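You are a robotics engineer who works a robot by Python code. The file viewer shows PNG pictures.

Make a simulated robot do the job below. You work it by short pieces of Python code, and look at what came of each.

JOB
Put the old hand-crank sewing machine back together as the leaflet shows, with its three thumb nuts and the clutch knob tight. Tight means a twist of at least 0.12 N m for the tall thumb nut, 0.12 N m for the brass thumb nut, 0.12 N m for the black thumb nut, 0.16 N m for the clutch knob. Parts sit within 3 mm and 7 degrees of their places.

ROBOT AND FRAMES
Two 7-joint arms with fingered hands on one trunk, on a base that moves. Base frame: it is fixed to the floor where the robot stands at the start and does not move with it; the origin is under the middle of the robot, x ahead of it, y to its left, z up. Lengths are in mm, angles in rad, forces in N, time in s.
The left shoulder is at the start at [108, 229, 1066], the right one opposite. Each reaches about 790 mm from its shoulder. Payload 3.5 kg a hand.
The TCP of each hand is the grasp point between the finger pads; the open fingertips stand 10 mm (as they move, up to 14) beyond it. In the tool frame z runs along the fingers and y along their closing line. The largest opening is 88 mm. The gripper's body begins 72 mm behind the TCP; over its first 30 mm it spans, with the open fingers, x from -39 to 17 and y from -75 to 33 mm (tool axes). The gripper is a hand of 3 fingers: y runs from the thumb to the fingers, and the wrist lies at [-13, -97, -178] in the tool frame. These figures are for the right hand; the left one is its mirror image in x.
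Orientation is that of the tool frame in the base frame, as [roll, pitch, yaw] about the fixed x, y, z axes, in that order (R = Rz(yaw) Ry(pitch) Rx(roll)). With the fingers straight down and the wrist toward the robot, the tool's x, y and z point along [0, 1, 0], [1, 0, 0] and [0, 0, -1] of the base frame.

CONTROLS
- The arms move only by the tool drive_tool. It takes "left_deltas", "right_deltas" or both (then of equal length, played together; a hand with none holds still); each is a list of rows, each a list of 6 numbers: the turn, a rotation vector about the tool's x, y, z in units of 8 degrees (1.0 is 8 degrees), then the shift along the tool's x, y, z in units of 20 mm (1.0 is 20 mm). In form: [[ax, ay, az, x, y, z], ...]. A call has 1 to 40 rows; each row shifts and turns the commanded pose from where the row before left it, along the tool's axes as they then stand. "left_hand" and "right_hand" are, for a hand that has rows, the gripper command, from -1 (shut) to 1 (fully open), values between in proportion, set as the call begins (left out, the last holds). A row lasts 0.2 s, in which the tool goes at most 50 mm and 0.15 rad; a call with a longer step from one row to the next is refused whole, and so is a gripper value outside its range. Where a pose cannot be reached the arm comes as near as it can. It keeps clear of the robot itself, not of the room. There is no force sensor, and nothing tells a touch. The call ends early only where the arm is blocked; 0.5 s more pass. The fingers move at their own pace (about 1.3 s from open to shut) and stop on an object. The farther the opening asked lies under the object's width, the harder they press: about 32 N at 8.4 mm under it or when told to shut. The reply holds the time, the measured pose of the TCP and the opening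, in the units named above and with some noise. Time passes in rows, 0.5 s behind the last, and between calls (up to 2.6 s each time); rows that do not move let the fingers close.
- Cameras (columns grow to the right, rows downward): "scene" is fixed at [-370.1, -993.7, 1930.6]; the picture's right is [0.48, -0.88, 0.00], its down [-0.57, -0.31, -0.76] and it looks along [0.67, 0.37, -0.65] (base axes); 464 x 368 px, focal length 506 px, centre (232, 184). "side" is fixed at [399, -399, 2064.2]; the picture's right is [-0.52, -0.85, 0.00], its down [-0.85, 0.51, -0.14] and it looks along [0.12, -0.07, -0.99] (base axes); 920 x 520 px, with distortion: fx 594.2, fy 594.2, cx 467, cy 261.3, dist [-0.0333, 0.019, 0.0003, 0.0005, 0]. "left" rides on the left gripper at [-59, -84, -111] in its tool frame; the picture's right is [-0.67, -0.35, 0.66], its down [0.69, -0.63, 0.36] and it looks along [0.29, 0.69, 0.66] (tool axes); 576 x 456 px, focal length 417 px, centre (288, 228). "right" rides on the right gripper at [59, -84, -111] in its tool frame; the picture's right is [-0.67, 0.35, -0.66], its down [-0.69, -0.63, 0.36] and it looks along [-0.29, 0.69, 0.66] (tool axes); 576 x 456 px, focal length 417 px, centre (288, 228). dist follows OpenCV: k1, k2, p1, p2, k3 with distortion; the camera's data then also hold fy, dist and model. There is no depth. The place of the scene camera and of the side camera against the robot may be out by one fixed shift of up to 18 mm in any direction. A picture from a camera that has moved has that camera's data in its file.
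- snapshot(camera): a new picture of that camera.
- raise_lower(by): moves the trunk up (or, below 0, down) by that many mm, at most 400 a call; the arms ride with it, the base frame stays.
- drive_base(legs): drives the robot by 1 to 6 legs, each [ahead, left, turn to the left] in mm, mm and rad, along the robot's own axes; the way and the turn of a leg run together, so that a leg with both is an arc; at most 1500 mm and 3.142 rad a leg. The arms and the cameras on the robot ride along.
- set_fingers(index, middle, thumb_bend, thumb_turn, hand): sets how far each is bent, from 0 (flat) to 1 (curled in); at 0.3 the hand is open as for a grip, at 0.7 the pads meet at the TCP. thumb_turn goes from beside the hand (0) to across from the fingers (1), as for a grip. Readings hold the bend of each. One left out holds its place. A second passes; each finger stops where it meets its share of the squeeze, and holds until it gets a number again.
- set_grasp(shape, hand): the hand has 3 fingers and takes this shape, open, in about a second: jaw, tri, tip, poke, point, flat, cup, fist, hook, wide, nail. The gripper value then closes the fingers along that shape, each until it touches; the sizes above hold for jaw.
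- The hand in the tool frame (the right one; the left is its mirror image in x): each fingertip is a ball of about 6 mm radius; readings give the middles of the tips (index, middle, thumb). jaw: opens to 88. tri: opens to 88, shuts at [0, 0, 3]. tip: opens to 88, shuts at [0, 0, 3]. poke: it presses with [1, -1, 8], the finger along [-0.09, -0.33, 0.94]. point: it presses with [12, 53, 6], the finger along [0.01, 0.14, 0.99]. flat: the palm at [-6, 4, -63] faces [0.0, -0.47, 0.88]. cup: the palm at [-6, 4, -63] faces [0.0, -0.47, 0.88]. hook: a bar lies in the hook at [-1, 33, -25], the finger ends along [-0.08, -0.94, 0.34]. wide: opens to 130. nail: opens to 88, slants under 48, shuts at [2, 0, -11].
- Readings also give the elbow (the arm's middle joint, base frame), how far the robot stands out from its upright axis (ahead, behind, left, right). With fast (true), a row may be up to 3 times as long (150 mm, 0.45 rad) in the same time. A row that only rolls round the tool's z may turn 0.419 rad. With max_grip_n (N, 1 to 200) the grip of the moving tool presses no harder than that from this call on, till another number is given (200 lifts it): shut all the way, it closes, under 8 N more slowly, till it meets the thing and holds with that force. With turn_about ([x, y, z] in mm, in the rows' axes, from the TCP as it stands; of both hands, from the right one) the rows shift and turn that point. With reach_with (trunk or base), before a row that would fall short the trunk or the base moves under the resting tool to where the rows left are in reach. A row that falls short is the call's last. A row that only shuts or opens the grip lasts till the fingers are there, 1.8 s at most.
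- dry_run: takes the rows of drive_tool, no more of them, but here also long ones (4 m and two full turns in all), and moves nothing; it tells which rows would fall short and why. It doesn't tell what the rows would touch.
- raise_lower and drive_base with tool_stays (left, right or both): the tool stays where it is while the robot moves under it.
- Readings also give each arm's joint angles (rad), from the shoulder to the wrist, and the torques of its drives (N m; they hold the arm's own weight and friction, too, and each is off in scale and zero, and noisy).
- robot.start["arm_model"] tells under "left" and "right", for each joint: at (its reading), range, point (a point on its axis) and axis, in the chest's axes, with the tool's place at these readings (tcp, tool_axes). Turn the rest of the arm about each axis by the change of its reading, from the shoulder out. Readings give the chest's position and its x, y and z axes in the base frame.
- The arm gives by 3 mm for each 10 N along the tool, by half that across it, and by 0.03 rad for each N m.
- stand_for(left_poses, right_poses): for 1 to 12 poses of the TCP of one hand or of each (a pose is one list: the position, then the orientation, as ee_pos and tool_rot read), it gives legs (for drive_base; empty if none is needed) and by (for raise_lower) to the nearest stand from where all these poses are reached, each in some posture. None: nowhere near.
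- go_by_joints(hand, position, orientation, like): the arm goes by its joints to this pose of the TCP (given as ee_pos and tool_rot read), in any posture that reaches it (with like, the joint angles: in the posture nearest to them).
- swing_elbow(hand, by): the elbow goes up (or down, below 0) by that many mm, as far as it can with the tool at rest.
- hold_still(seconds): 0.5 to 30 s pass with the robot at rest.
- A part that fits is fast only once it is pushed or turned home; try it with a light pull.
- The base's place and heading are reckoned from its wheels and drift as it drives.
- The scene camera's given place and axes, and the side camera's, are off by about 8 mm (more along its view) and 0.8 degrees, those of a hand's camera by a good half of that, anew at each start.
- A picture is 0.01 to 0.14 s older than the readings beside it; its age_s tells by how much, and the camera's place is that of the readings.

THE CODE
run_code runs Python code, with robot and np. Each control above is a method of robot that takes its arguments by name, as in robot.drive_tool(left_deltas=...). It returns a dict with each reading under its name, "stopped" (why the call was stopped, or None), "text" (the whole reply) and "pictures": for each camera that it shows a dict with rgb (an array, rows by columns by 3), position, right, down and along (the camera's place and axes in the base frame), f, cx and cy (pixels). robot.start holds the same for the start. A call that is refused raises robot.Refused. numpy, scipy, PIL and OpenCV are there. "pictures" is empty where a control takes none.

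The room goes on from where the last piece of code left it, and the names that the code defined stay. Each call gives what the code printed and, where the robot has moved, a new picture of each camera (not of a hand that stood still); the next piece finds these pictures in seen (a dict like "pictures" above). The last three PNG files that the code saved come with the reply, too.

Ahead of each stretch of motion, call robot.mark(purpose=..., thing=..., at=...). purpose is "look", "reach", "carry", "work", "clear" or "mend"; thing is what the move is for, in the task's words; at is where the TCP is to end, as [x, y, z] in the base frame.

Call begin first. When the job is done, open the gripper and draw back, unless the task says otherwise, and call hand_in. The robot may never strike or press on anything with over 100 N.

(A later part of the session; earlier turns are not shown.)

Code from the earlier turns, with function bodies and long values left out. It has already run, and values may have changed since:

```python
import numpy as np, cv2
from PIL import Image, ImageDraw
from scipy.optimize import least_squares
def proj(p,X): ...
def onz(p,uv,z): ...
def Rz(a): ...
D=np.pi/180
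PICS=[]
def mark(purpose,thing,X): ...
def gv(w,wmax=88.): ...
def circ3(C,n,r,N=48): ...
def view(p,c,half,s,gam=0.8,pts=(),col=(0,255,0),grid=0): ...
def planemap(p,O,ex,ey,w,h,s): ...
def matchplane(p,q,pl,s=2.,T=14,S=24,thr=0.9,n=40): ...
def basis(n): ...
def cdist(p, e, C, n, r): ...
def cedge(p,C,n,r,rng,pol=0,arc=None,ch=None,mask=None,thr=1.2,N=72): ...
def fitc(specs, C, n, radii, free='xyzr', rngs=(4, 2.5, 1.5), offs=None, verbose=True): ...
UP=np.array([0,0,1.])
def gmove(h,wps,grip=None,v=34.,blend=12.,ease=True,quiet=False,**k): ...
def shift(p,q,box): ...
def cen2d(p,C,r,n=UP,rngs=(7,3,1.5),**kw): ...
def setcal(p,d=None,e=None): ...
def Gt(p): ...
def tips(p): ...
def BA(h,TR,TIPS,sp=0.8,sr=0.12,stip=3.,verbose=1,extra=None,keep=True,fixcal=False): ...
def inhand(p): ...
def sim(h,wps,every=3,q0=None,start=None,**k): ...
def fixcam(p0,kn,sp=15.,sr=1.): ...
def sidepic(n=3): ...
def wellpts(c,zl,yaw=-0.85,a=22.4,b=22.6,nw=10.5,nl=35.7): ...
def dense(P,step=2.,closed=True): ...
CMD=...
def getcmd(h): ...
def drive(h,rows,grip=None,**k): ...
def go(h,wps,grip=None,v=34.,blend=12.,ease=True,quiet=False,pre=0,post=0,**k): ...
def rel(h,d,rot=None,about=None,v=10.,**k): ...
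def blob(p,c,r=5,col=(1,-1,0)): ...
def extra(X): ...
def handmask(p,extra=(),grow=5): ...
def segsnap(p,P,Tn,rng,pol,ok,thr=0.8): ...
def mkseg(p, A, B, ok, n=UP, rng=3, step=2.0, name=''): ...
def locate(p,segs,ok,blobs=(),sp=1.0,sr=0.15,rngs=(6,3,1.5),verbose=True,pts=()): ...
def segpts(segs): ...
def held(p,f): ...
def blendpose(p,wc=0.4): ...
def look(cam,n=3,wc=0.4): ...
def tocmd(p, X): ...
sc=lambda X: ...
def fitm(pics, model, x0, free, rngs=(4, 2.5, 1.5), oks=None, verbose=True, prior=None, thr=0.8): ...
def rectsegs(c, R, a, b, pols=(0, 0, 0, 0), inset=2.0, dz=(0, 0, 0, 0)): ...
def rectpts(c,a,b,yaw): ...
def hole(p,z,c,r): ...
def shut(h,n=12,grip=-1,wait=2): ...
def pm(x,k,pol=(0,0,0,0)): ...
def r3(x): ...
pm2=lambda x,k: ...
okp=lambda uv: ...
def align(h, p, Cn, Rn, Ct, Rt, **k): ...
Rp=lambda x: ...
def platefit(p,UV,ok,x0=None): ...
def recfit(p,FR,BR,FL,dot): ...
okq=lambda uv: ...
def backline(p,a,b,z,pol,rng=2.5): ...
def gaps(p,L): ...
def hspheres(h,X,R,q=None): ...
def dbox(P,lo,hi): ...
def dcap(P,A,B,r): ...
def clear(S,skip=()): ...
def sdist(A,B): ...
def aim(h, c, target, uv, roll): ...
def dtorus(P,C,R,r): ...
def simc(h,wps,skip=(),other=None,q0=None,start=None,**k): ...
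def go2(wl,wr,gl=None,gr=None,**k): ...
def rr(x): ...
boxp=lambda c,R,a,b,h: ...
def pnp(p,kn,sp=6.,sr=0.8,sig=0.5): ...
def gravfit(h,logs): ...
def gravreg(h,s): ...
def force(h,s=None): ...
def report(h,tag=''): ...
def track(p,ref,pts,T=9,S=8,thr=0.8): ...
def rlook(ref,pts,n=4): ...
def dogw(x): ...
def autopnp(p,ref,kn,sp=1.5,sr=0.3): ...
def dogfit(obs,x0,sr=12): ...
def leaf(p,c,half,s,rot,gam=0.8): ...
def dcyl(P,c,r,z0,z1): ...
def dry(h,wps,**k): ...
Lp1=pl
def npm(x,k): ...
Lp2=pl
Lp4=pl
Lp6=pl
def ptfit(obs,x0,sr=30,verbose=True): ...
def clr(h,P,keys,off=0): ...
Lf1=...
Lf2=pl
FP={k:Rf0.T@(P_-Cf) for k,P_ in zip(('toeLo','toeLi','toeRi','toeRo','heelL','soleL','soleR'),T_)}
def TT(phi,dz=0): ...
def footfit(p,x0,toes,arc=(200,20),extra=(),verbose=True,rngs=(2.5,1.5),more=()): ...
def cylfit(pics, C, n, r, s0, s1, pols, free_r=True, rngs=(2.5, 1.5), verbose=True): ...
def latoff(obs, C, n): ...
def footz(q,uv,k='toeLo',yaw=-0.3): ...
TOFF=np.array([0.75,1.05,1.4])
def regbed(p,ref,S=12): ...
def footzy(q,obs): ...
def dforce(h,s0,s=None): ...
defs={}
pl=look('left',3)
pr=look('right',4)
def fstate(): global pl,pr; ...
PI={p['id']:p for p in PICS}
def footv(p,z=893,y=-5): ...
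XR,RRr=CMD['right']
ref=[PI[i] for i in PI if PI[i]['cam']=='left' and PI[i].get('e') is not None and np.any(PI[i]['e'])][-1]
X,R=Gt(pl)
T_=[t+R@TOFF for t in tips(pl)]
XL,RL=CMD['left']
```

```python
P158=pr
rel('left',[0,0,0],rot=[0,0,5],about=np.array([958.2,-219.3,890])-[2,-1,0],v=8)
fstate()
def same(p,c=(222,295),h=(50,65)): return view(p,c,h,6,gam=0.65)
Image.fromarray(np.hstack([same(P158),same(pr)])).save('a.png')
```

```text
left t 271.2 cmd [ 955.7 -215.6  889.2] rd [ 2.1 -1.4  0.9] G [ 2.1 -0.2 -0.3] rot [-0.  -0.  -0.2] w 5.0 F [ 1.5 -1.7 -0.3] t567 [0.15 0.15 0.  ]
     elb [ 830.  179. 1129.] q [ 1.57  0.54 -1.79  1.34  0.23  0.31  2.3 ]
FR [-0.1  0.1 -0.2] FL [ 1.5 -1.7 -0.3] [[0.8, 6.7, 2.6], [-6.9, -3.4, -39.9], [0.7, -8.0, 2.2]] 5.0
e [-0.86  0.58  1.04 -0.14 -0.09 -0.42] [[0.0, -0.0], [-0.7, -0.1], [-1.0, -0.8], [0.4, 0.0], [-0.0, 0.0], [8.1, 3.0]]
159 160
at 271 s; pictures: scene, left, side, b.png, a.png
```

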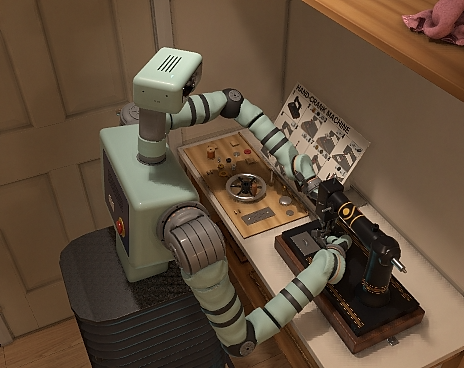

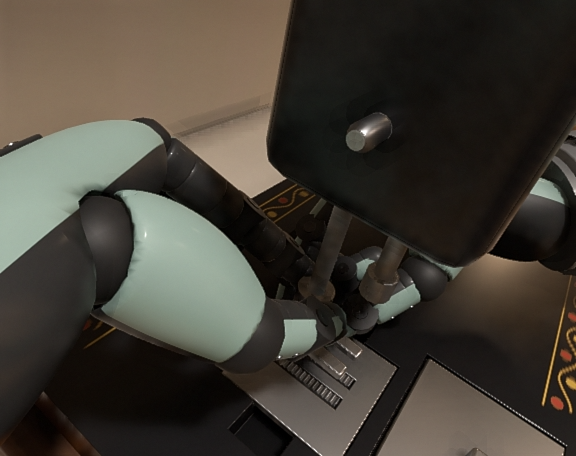

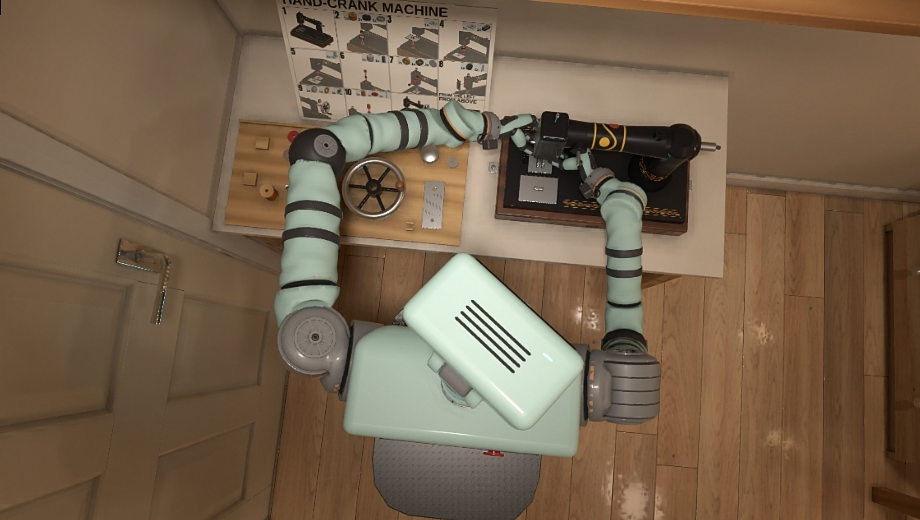

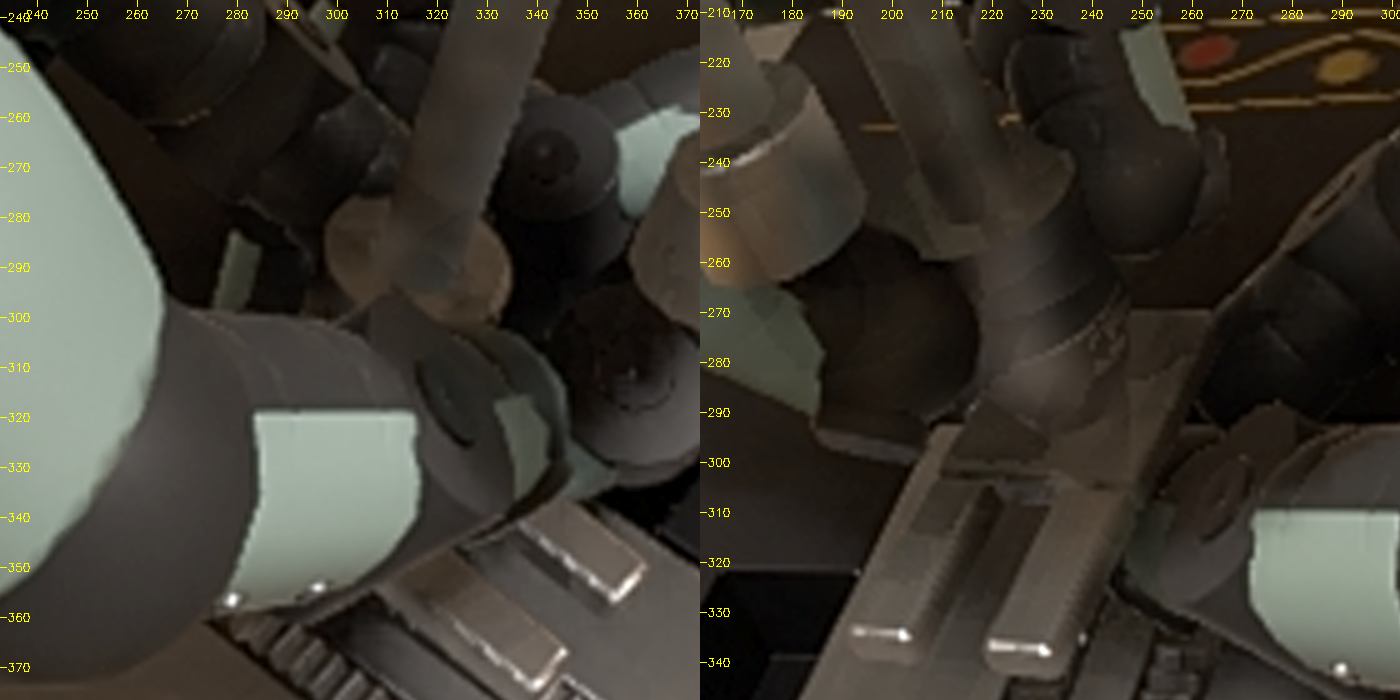

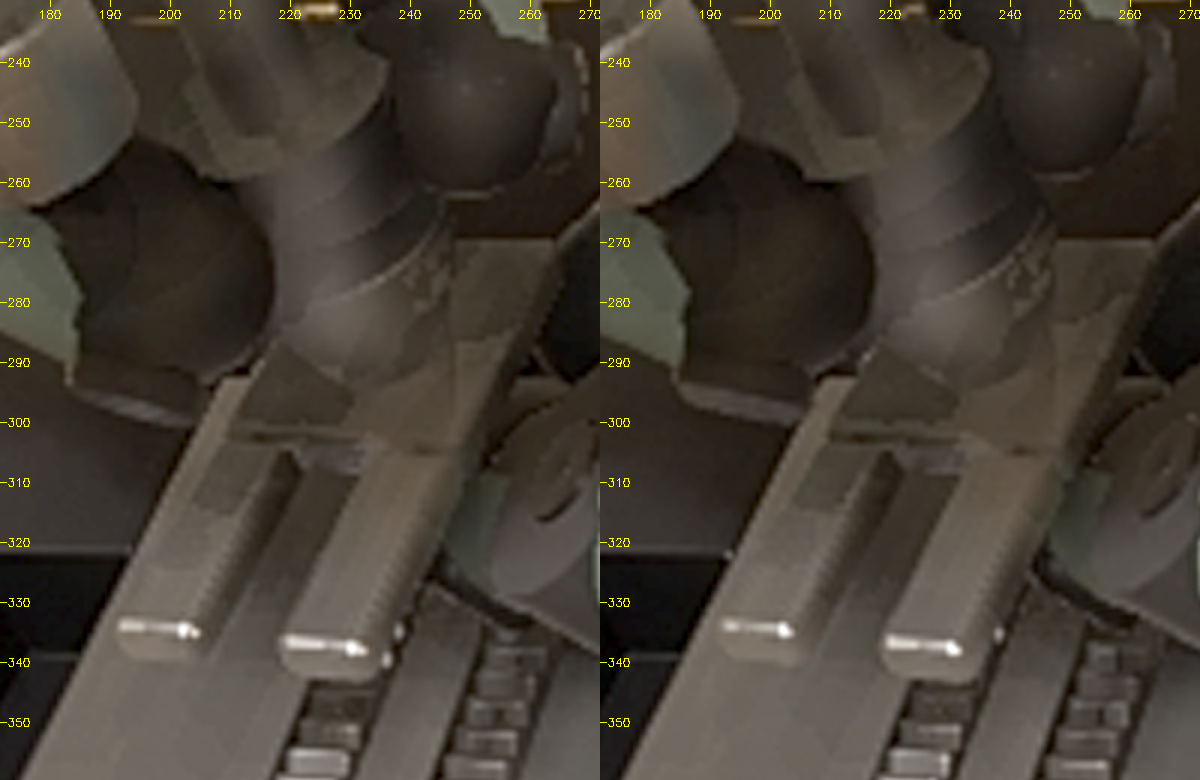

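```python
PI={p['id']:p for p in PICS}
def linefit(p,a,b,rng=2.5,pol=0,n=30,show=None):
    g=cv2.GaussianBlur(p['rgb'].astype(np.float32).mean(2),(0,0),0.6);a=np.array(a,float);b=np.array(b,float);d=(b-a)/np.linalg.norm(b-a);nn=np.array([-d[1],d[0]])
    s=np.arange(-rng,rng+.01,0.1);out=[]
    for t in np.linspace(0,1,n):
        P=a+(b-a)*t+s[:,None]*nn;val=cv2.remap(g,P[:,0].astype(np.float32)[None],P[:,1].astype(np.float32)[None],cv2.INTER_CUBIC)[0]
        gr=np.gradient(np.convolve(np.pad(val,4,'edge'),np.ones(9)/9,'valid'));gr=np.abs(gr) if pol==0 else pol*gr;k=gr.argmax();out.append((t,s[k],gr[k]))
    o=np.array(out);f=least_squares(lambda c:c[0]+c[1]*o[:,0]-o[:,1],[0,0],loss='cauchy',f_scale=0.2)
    return a+nn*f.x[0],b+nn*f.x.sum(),np.median(np.abs(f.fun))
def ldir(p,a,b,z,**k):
    A,B,m=linefit(p,a,b,**k);d=onz(p,B,z)-onz(p,A,z);return round((np.degrees(np.arctan2(d[1],d[0]))+45)%90-45,1),round(m,2),A.round(1),B.round(1)
p=PI[156]
Image.fromarray(view(p,(225,340),(85,85),6,gam=0.6)).save('a.png')
p=PI[159]
Image.fromarray(view(p,(330,385),(85,70),6,gam=0.6)).save('b.png')
```

```text
at 271 s; pictures: a.png, b.png
```

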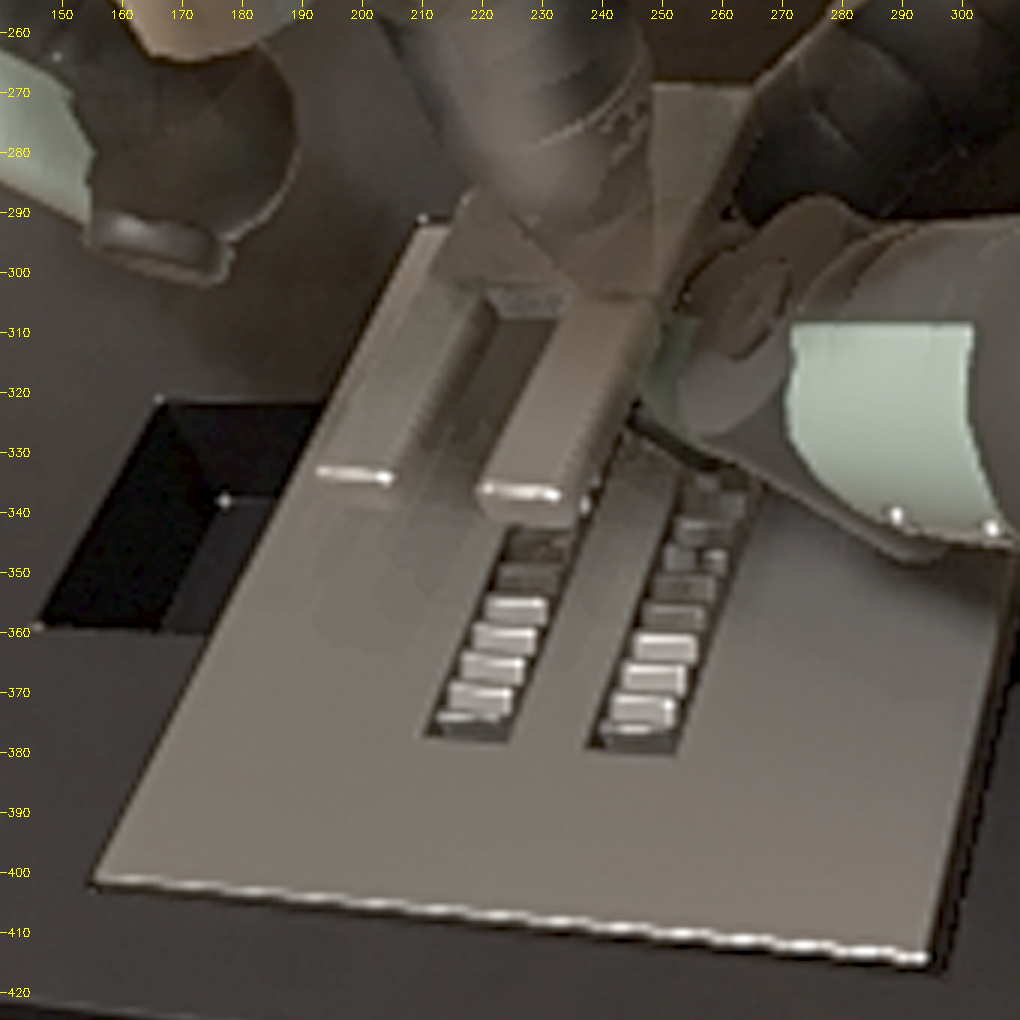

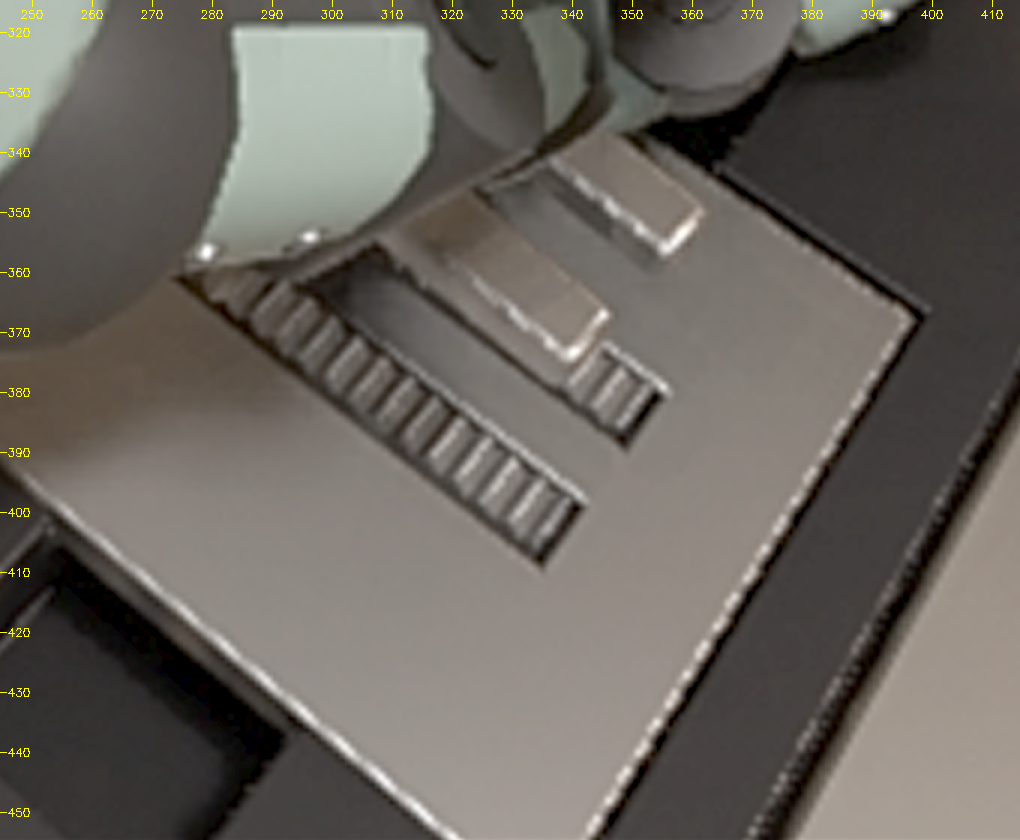

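```python
p=PI[156]
print('plate L',ldir(p,(157,397),(208,295),854.15));print('slot',ldir(p,(238,376),(250,338),854.15))
print('toe inner',ldir(p,(221,332),(232,307),873.6,rng=2));print('foot R top',ldir(p,(234,334),(264,271),873.6,rng=1.5));print('foot R bot',ldir(p,(237,337),(266,274),871,rng=1.5))
def dd(p,a,b,z):
    d=onz(p,b,z)-onz(p,a,z);return round((np.degrees(np.arctan2(d[1],d[0]))+45)%90-45,1)
print('toe tips',dd(p,(193,333.2),(232.5,337.1),873.6),'plate front',dd(p,(156,401),(294,414.3),854.15))
p=PI[159]
print('slot',ldir(p,(279,366),(333,408),854.15),'toeL out',dd(p,(319,358),(339.5,374),873.6),'toeR in',dd(p,(337,342),(355.5,356.3),873.6),'tips',dd(p,(340.3,373.8),(361.3,349.7),873.6),'front',dd(p,(345,450),(397.5,367.5),854.15))
print('toeL in',ldir(p,(327,351),(344,365),873.6,rng=1.5),'toeL bottom',ldir(p,(310,357),(337,378),871,rng=2))
```

```text
plate L (np.float64(-0.9), np.float64(0.05), array([157.1, 397. ]), array([208., 295.]))
slot (np.float64(-0.8), np.float64(0.07), array([237.9, 376. ]), array([251.3, 338.4]))
toe inner (np.float64(-4.7), np.float64(0.07), array([220.8, 331.9]), array([233.2, 307.5]))
foot R top (np.float64(-6.1), np.float64(0.23), array([233.7, 333.9]), array([265. , 271.5]))
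foot R bot (np.float64(-2.5), np.float64(0.29), array([238. , 337.5]), array([265. , 273.5]))
toe tips -4.7 plate front -0.6
slot (np.float64(-0.4), np.float64(0.12), array([279.1, 365.9]), array([332.9, 408.2])) toeL out -2.0 toeR in -3.3 tips -3.5 front -0.9
toeL in (np.float64(-3.1), np.float64(0.09), array([327.2, 350.8]), array([344.5, 364.4])) toeL bottom (np.float64(-2.9), np.float64(0.07), array([309.8, 357.2]), array([336.4, 378.7]))
at 271 s; pictures: none, as the robot has not moved
```

```python
P160=pr
rel('left',[0,0,-2.5],v=3)
fstate()
Image.fromarray(np.hstack([same(P160),same(pr)])).save('a.png')
```

```text
left t 271.7 cmd [ 955.7 -215.6  886.7] rd [ 3.1 -1.4  1.9] G [ 2.2 -1.2  0.7] rot [-0.1 -0.1 -0.2] w 4.9 F [1.5 0.4 4.2] t567 [-0.24 -0.12 -0.11]
FR [-1.  -0.8 -0.3] FL [1.5 0.4 4.2] [[0.8, 6.7, 2.6], [-6.9, -3.4, -39.9], [0.7, -8.0, 2.2]] 4.9
e [-0.88  0.46  1.17 -0.1  -0.03 -0.39] [[0.1, -0.1], [-1.4, -0.0], [-0.9, -0.8], [0.1, 0.3], [0.2, -0.2], [9.0, 3.1]]
161 162
at 272 s; pictures: scene, side, b.png, a.png
```

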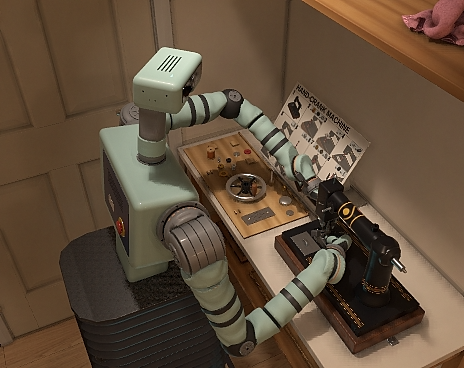

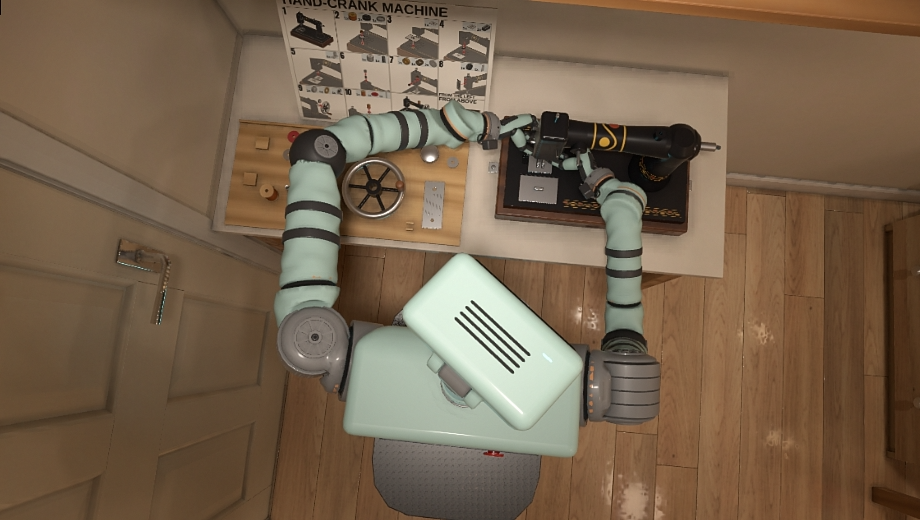

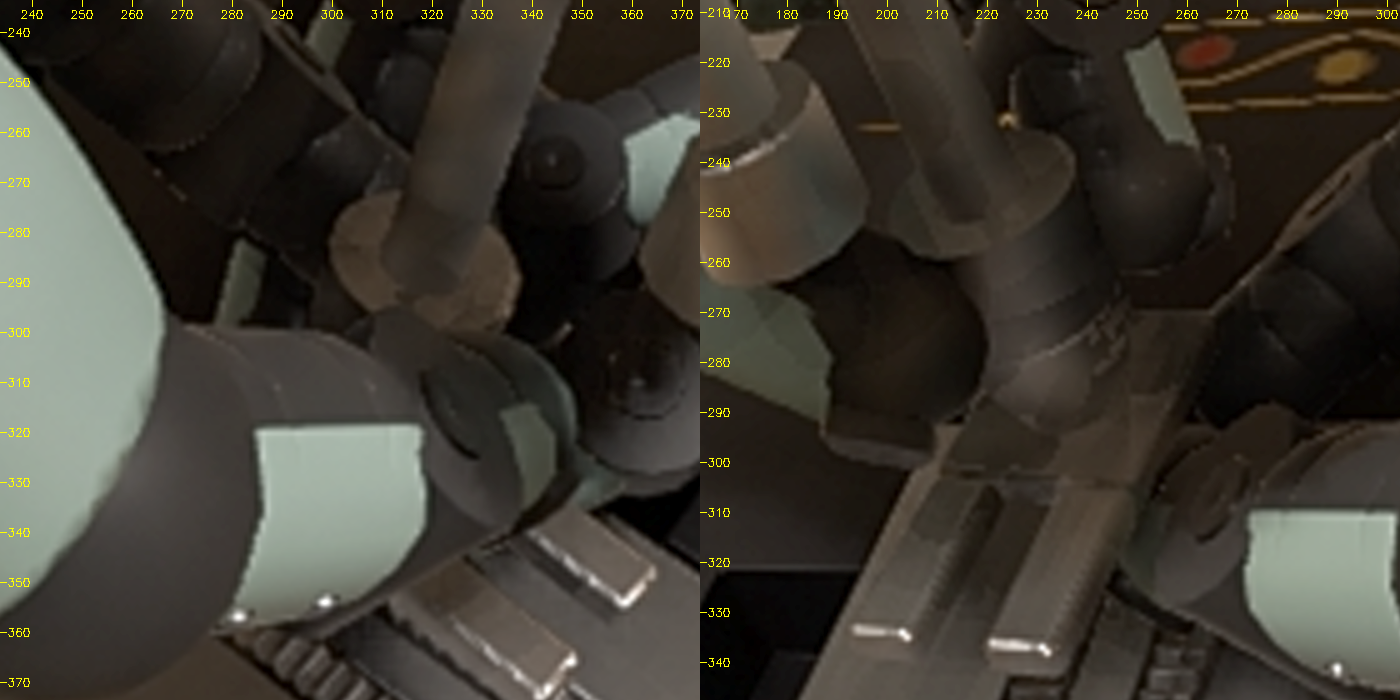

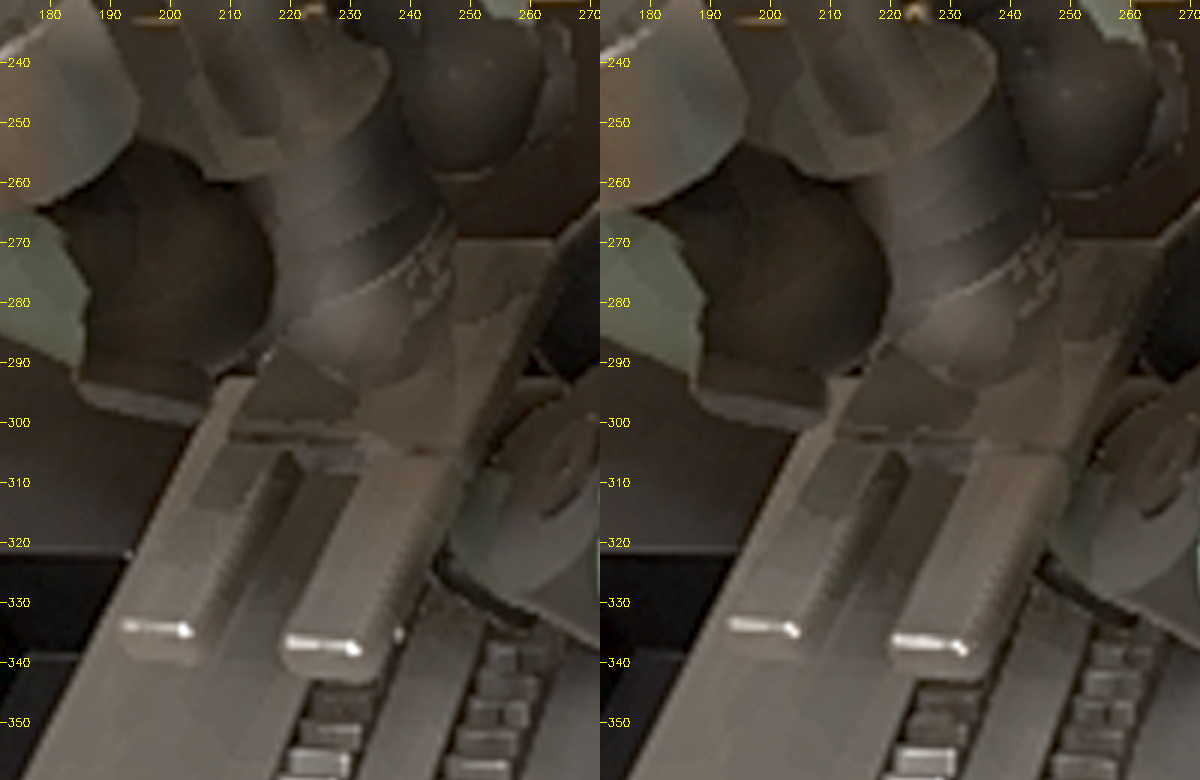

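```python
PI={p['id']:p for p in PICS}
def seenby(X,dmax=400,cam=None):
    out=[]
    for p in PICS:
        if cam and p['cam']!=cam: continue
        X=np.array(X,float);d=X-p['position']
        if d@p['along']<20 or np.linalg.norm(d)>dmax: continue
        c=proj(p,X).ravel()
        if 10<c[0]<p['rgb'].shape[1]-10 and 10<c[1]<p['rgb'].shape[0]-10:
            if p['cam'] in('left','right'):
                g=p['rgb'][int(c[1]),int(c[0])]
            out.append((p['id'],c.round().astype(int).tolist(),int(np.linalg.norm(d))))
    return out
def sheet(X,ids,mm=30,px=300,pts=(),gam=0.7,nc=5):
    ims=[]
    for i in ids:
        p=PI[i];c=proj(p,np.array(X,float)).ravel();d=np.linalg.norm(p['position']-X);half=max(6,int(mm*p['f']/d));im=view(p,c,half,px/2/half,gam=gam,pts=pts)
        im=cv2.resize(im,(px,px));cv2.putText(im,str(i),(px-40,px-8),0,0.6,(0,255,255),1);ims.append(im)
    while len(ims)%nc: ims.append(np.zeros_like(ims[0]))
    return np.vstack([np.hstack(ims[i:i+nc]) for i in range(0,len(ims),nc)])
s=seenby([857.6,325.4,800]);print(s)
Image.fromarray(sheet([857.6,325.4,800],[a[0] for a in s][:25],mm=35,px=280)).save('a.png')
```

```text
[(25, [276, 310], 222), (26, [261, 312], 219)]
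at 272 s; pictures: a.png
```

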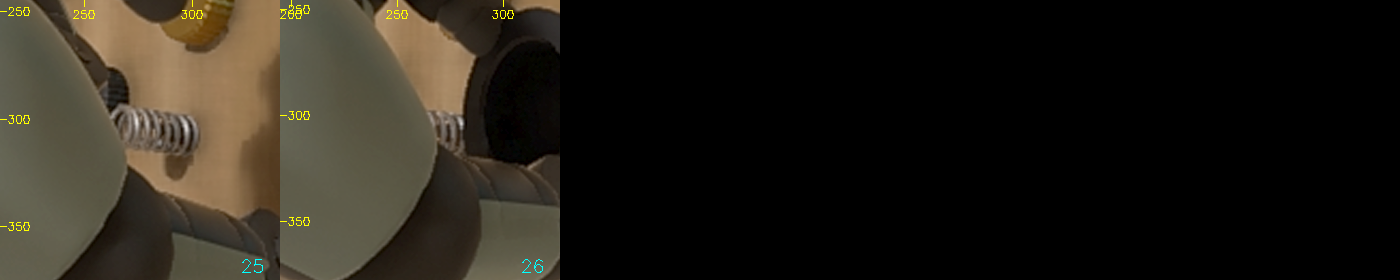

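```python
for nm,X in dict(tall=[887.5,264.3,800],black=[889.5,311.5,795],brass=[848.2,291.9,795],tstud=[955,-218,1080],tens=[885,-270,1018],tspring=[988.5,82.5,795],shaft=[941,-520,1033],boss=[942,-402,1070],fstud=[944,-180,1034]).items():
    print(nm,seenby(X,450))
print([ (n,globals()[n]['id']) for n in ['Lp1','Lp2','Lp4','Lp6','Lf1','Lf2']])
Image.fromarray(np.vstack([np.hstack([Lp1['rgb'],Lp2['rgb'],Lp4['rgb']]),np.hstack([Lp6['rgb'],Lf1['rgb'],Lf2['rgb']])])).save('a.png')
```

```text
tall [(25, [250, 216], 261), (26, [237, 217], 259), (71, [376, 133], 170), (72, [277, 125], 144), (73, [278, 125], 144), (74, [390, 108], 163)]
black [(25, [251, 293], 252), (26, [238, 295], 251), (71, [476, 123], 135), (72, [357, 108], 102), (73, [357, 108], 102), (74, [504, 86], 129)]
brass [(25, [296, 247], 225), (26, [281, 248], 222)]
tstud [(0, [504, 242], 335)]
tens [(16, [48, 60], 237)]
tspring [(2, [328, 390], 439), (3, [512, 259], 332), (25, [203, 67], 433), (26, [194, 67], 432), (44, [97, 424], 441), (46, [62, 420], 432), (47, [63, 419], 432), (48, [59, 426], 432), (52, [333, 65], 223), (54, [236, 75], 202), (55, [327, 64], 216), (71, [286, 273], 355), (72, [238, 279], 335), (73, [238, 279], 335), (74, [289, 266], 344), (79, [362, 240], 338), (83, [362, 240], 338), (84, [68, 356], 308), (85, [35, 348], 301), (86, [32, 346], 301), (87, [60, 350], 306), (88, [60, 350], 306), (103, [353, 318], 223), (104, [268, 286], 175), (105, [264, 287], 175), (106, [350, 320], 224)]
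shaft [(1, [164, 292], 398), (11, [164, 295], 400)]
boss [(1, [69, 182], 362), (11, [69, 185], 363)]
fstud [(0, [494, 303], 373)]
[('Lp1', 71), ('Lp2', 72), ('Lp4', 74), ('Lp6', 83), ('Lf1', 103), ('Lf2', 104)]
at 272 s; pictures: a.png
```

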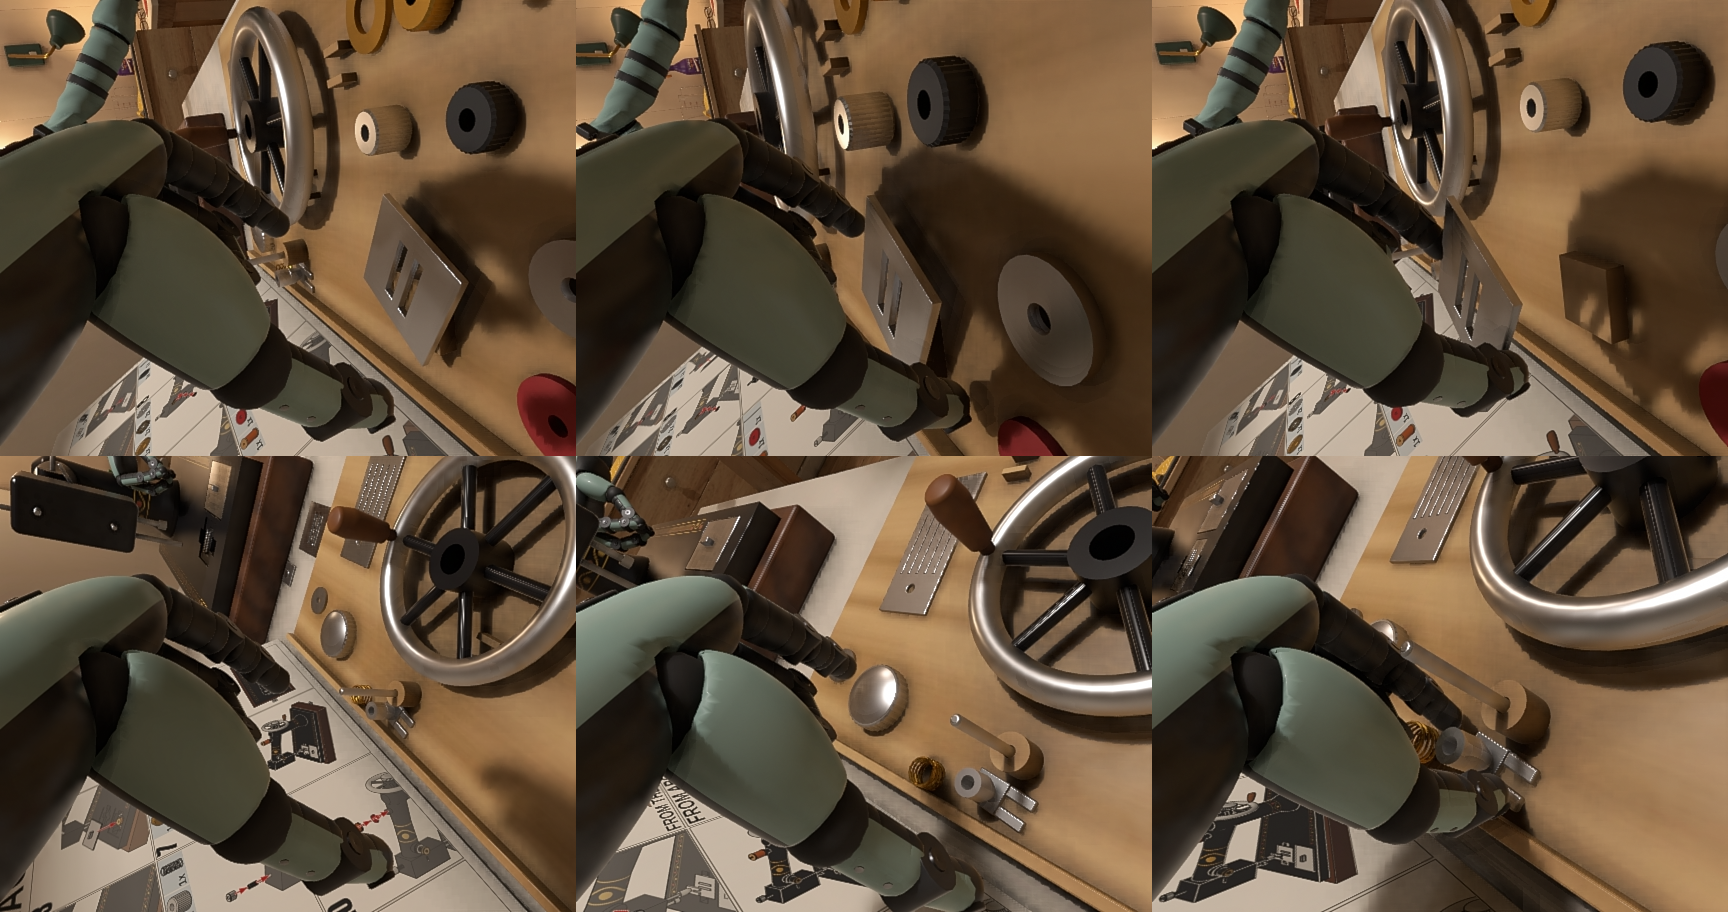

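```python
print(defs['cedge'])
Image.fromarray(np.vstack([sheet([887.5,264.3,798],[71,72,74],mm=20,px=450,nc=3,pts=[circ3([887.5,264.3,807],UP,9,24),circ3([887.5,264.3,789.2],UP,9,24)]),sheet([889.5,311.5,795],[71,72,74],mm=20,px=450,nc=3,pts=[circ3([889.5,311.5,800],UP,11,24),circ3([889.5,311.5,789.2],UP,11,24)])])).save('a.png')
Image.fromarray(np.hstack([sheet([857.6,325.4,803],[25],mm=25,px=600,nc=1,pts=[circ3([857.6,325.4,815],UP,5,12),circ3([857.6,325.4,789.2],UP,5,12)]),sheet([955,-218,1070],[0],mm=40,px=600,nc=1,gam=0.5,pts=[[[955,-218,1085],[955,-218,1062]]])])).save('b.png')
```

```text
(p, C, n, r, rng, pol=0, arc=None, ch=None, mask=None, thr=1.2, N=72)
at 272 s; pictures: a.png, b.png
```

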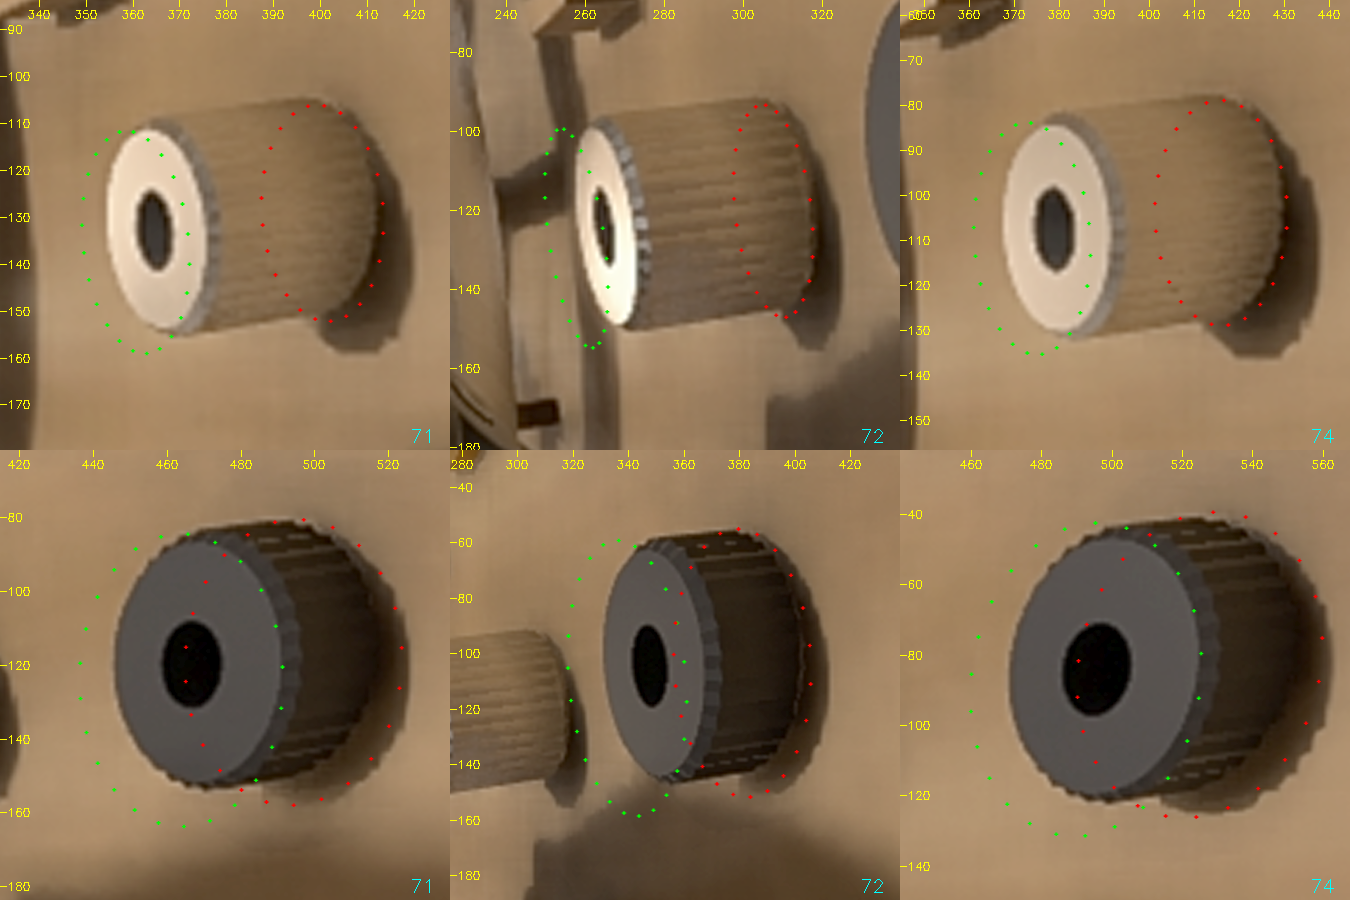

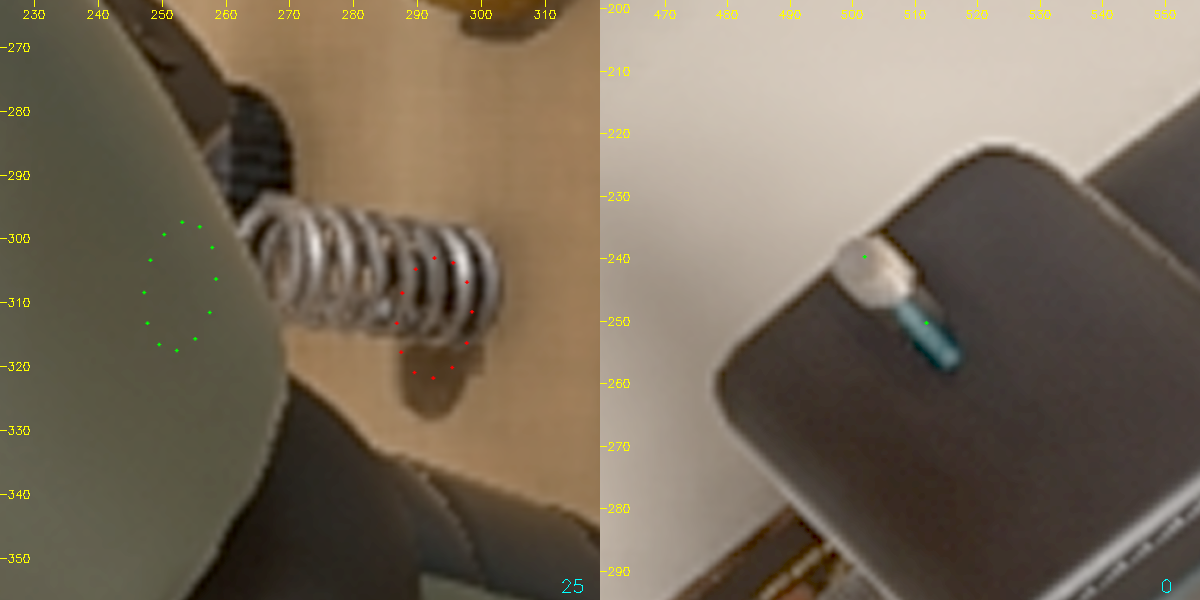

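```python
ps=sidepic(4);pc_=look('scene',4);PI={p['id']:p for p in PICS}
X=np.array([950,-218,1070.])
Image.fromarray(np.hstack([view(ps,proj(ps,X).ravel(),30,10,gam=0.6),view(pc_,proj(pc_,X).ravel(),25,12,gam=0.6),view(PI[0],(515,265),50,6,gam=0.5)])).save('a.png')
Image.fromarray(np.hstack([leaf(PI[3],(285,225),70,6,-50),leaf(PI[3],(450,185),70,6,-50)])).save('b.png')
print(PI[0]['position'],PI[0]['along'])
Image.fromarray(np.hstack([PI[0]['rgb'],PI[1]['rgb'],PI[16]['rgb']])).save('c.png')
```

```text
[ 809.55 -206.16 1381.75] [ 0.7   0.28 -0.66]
at 272 s; pictures: a.png, b.png, c.png
```

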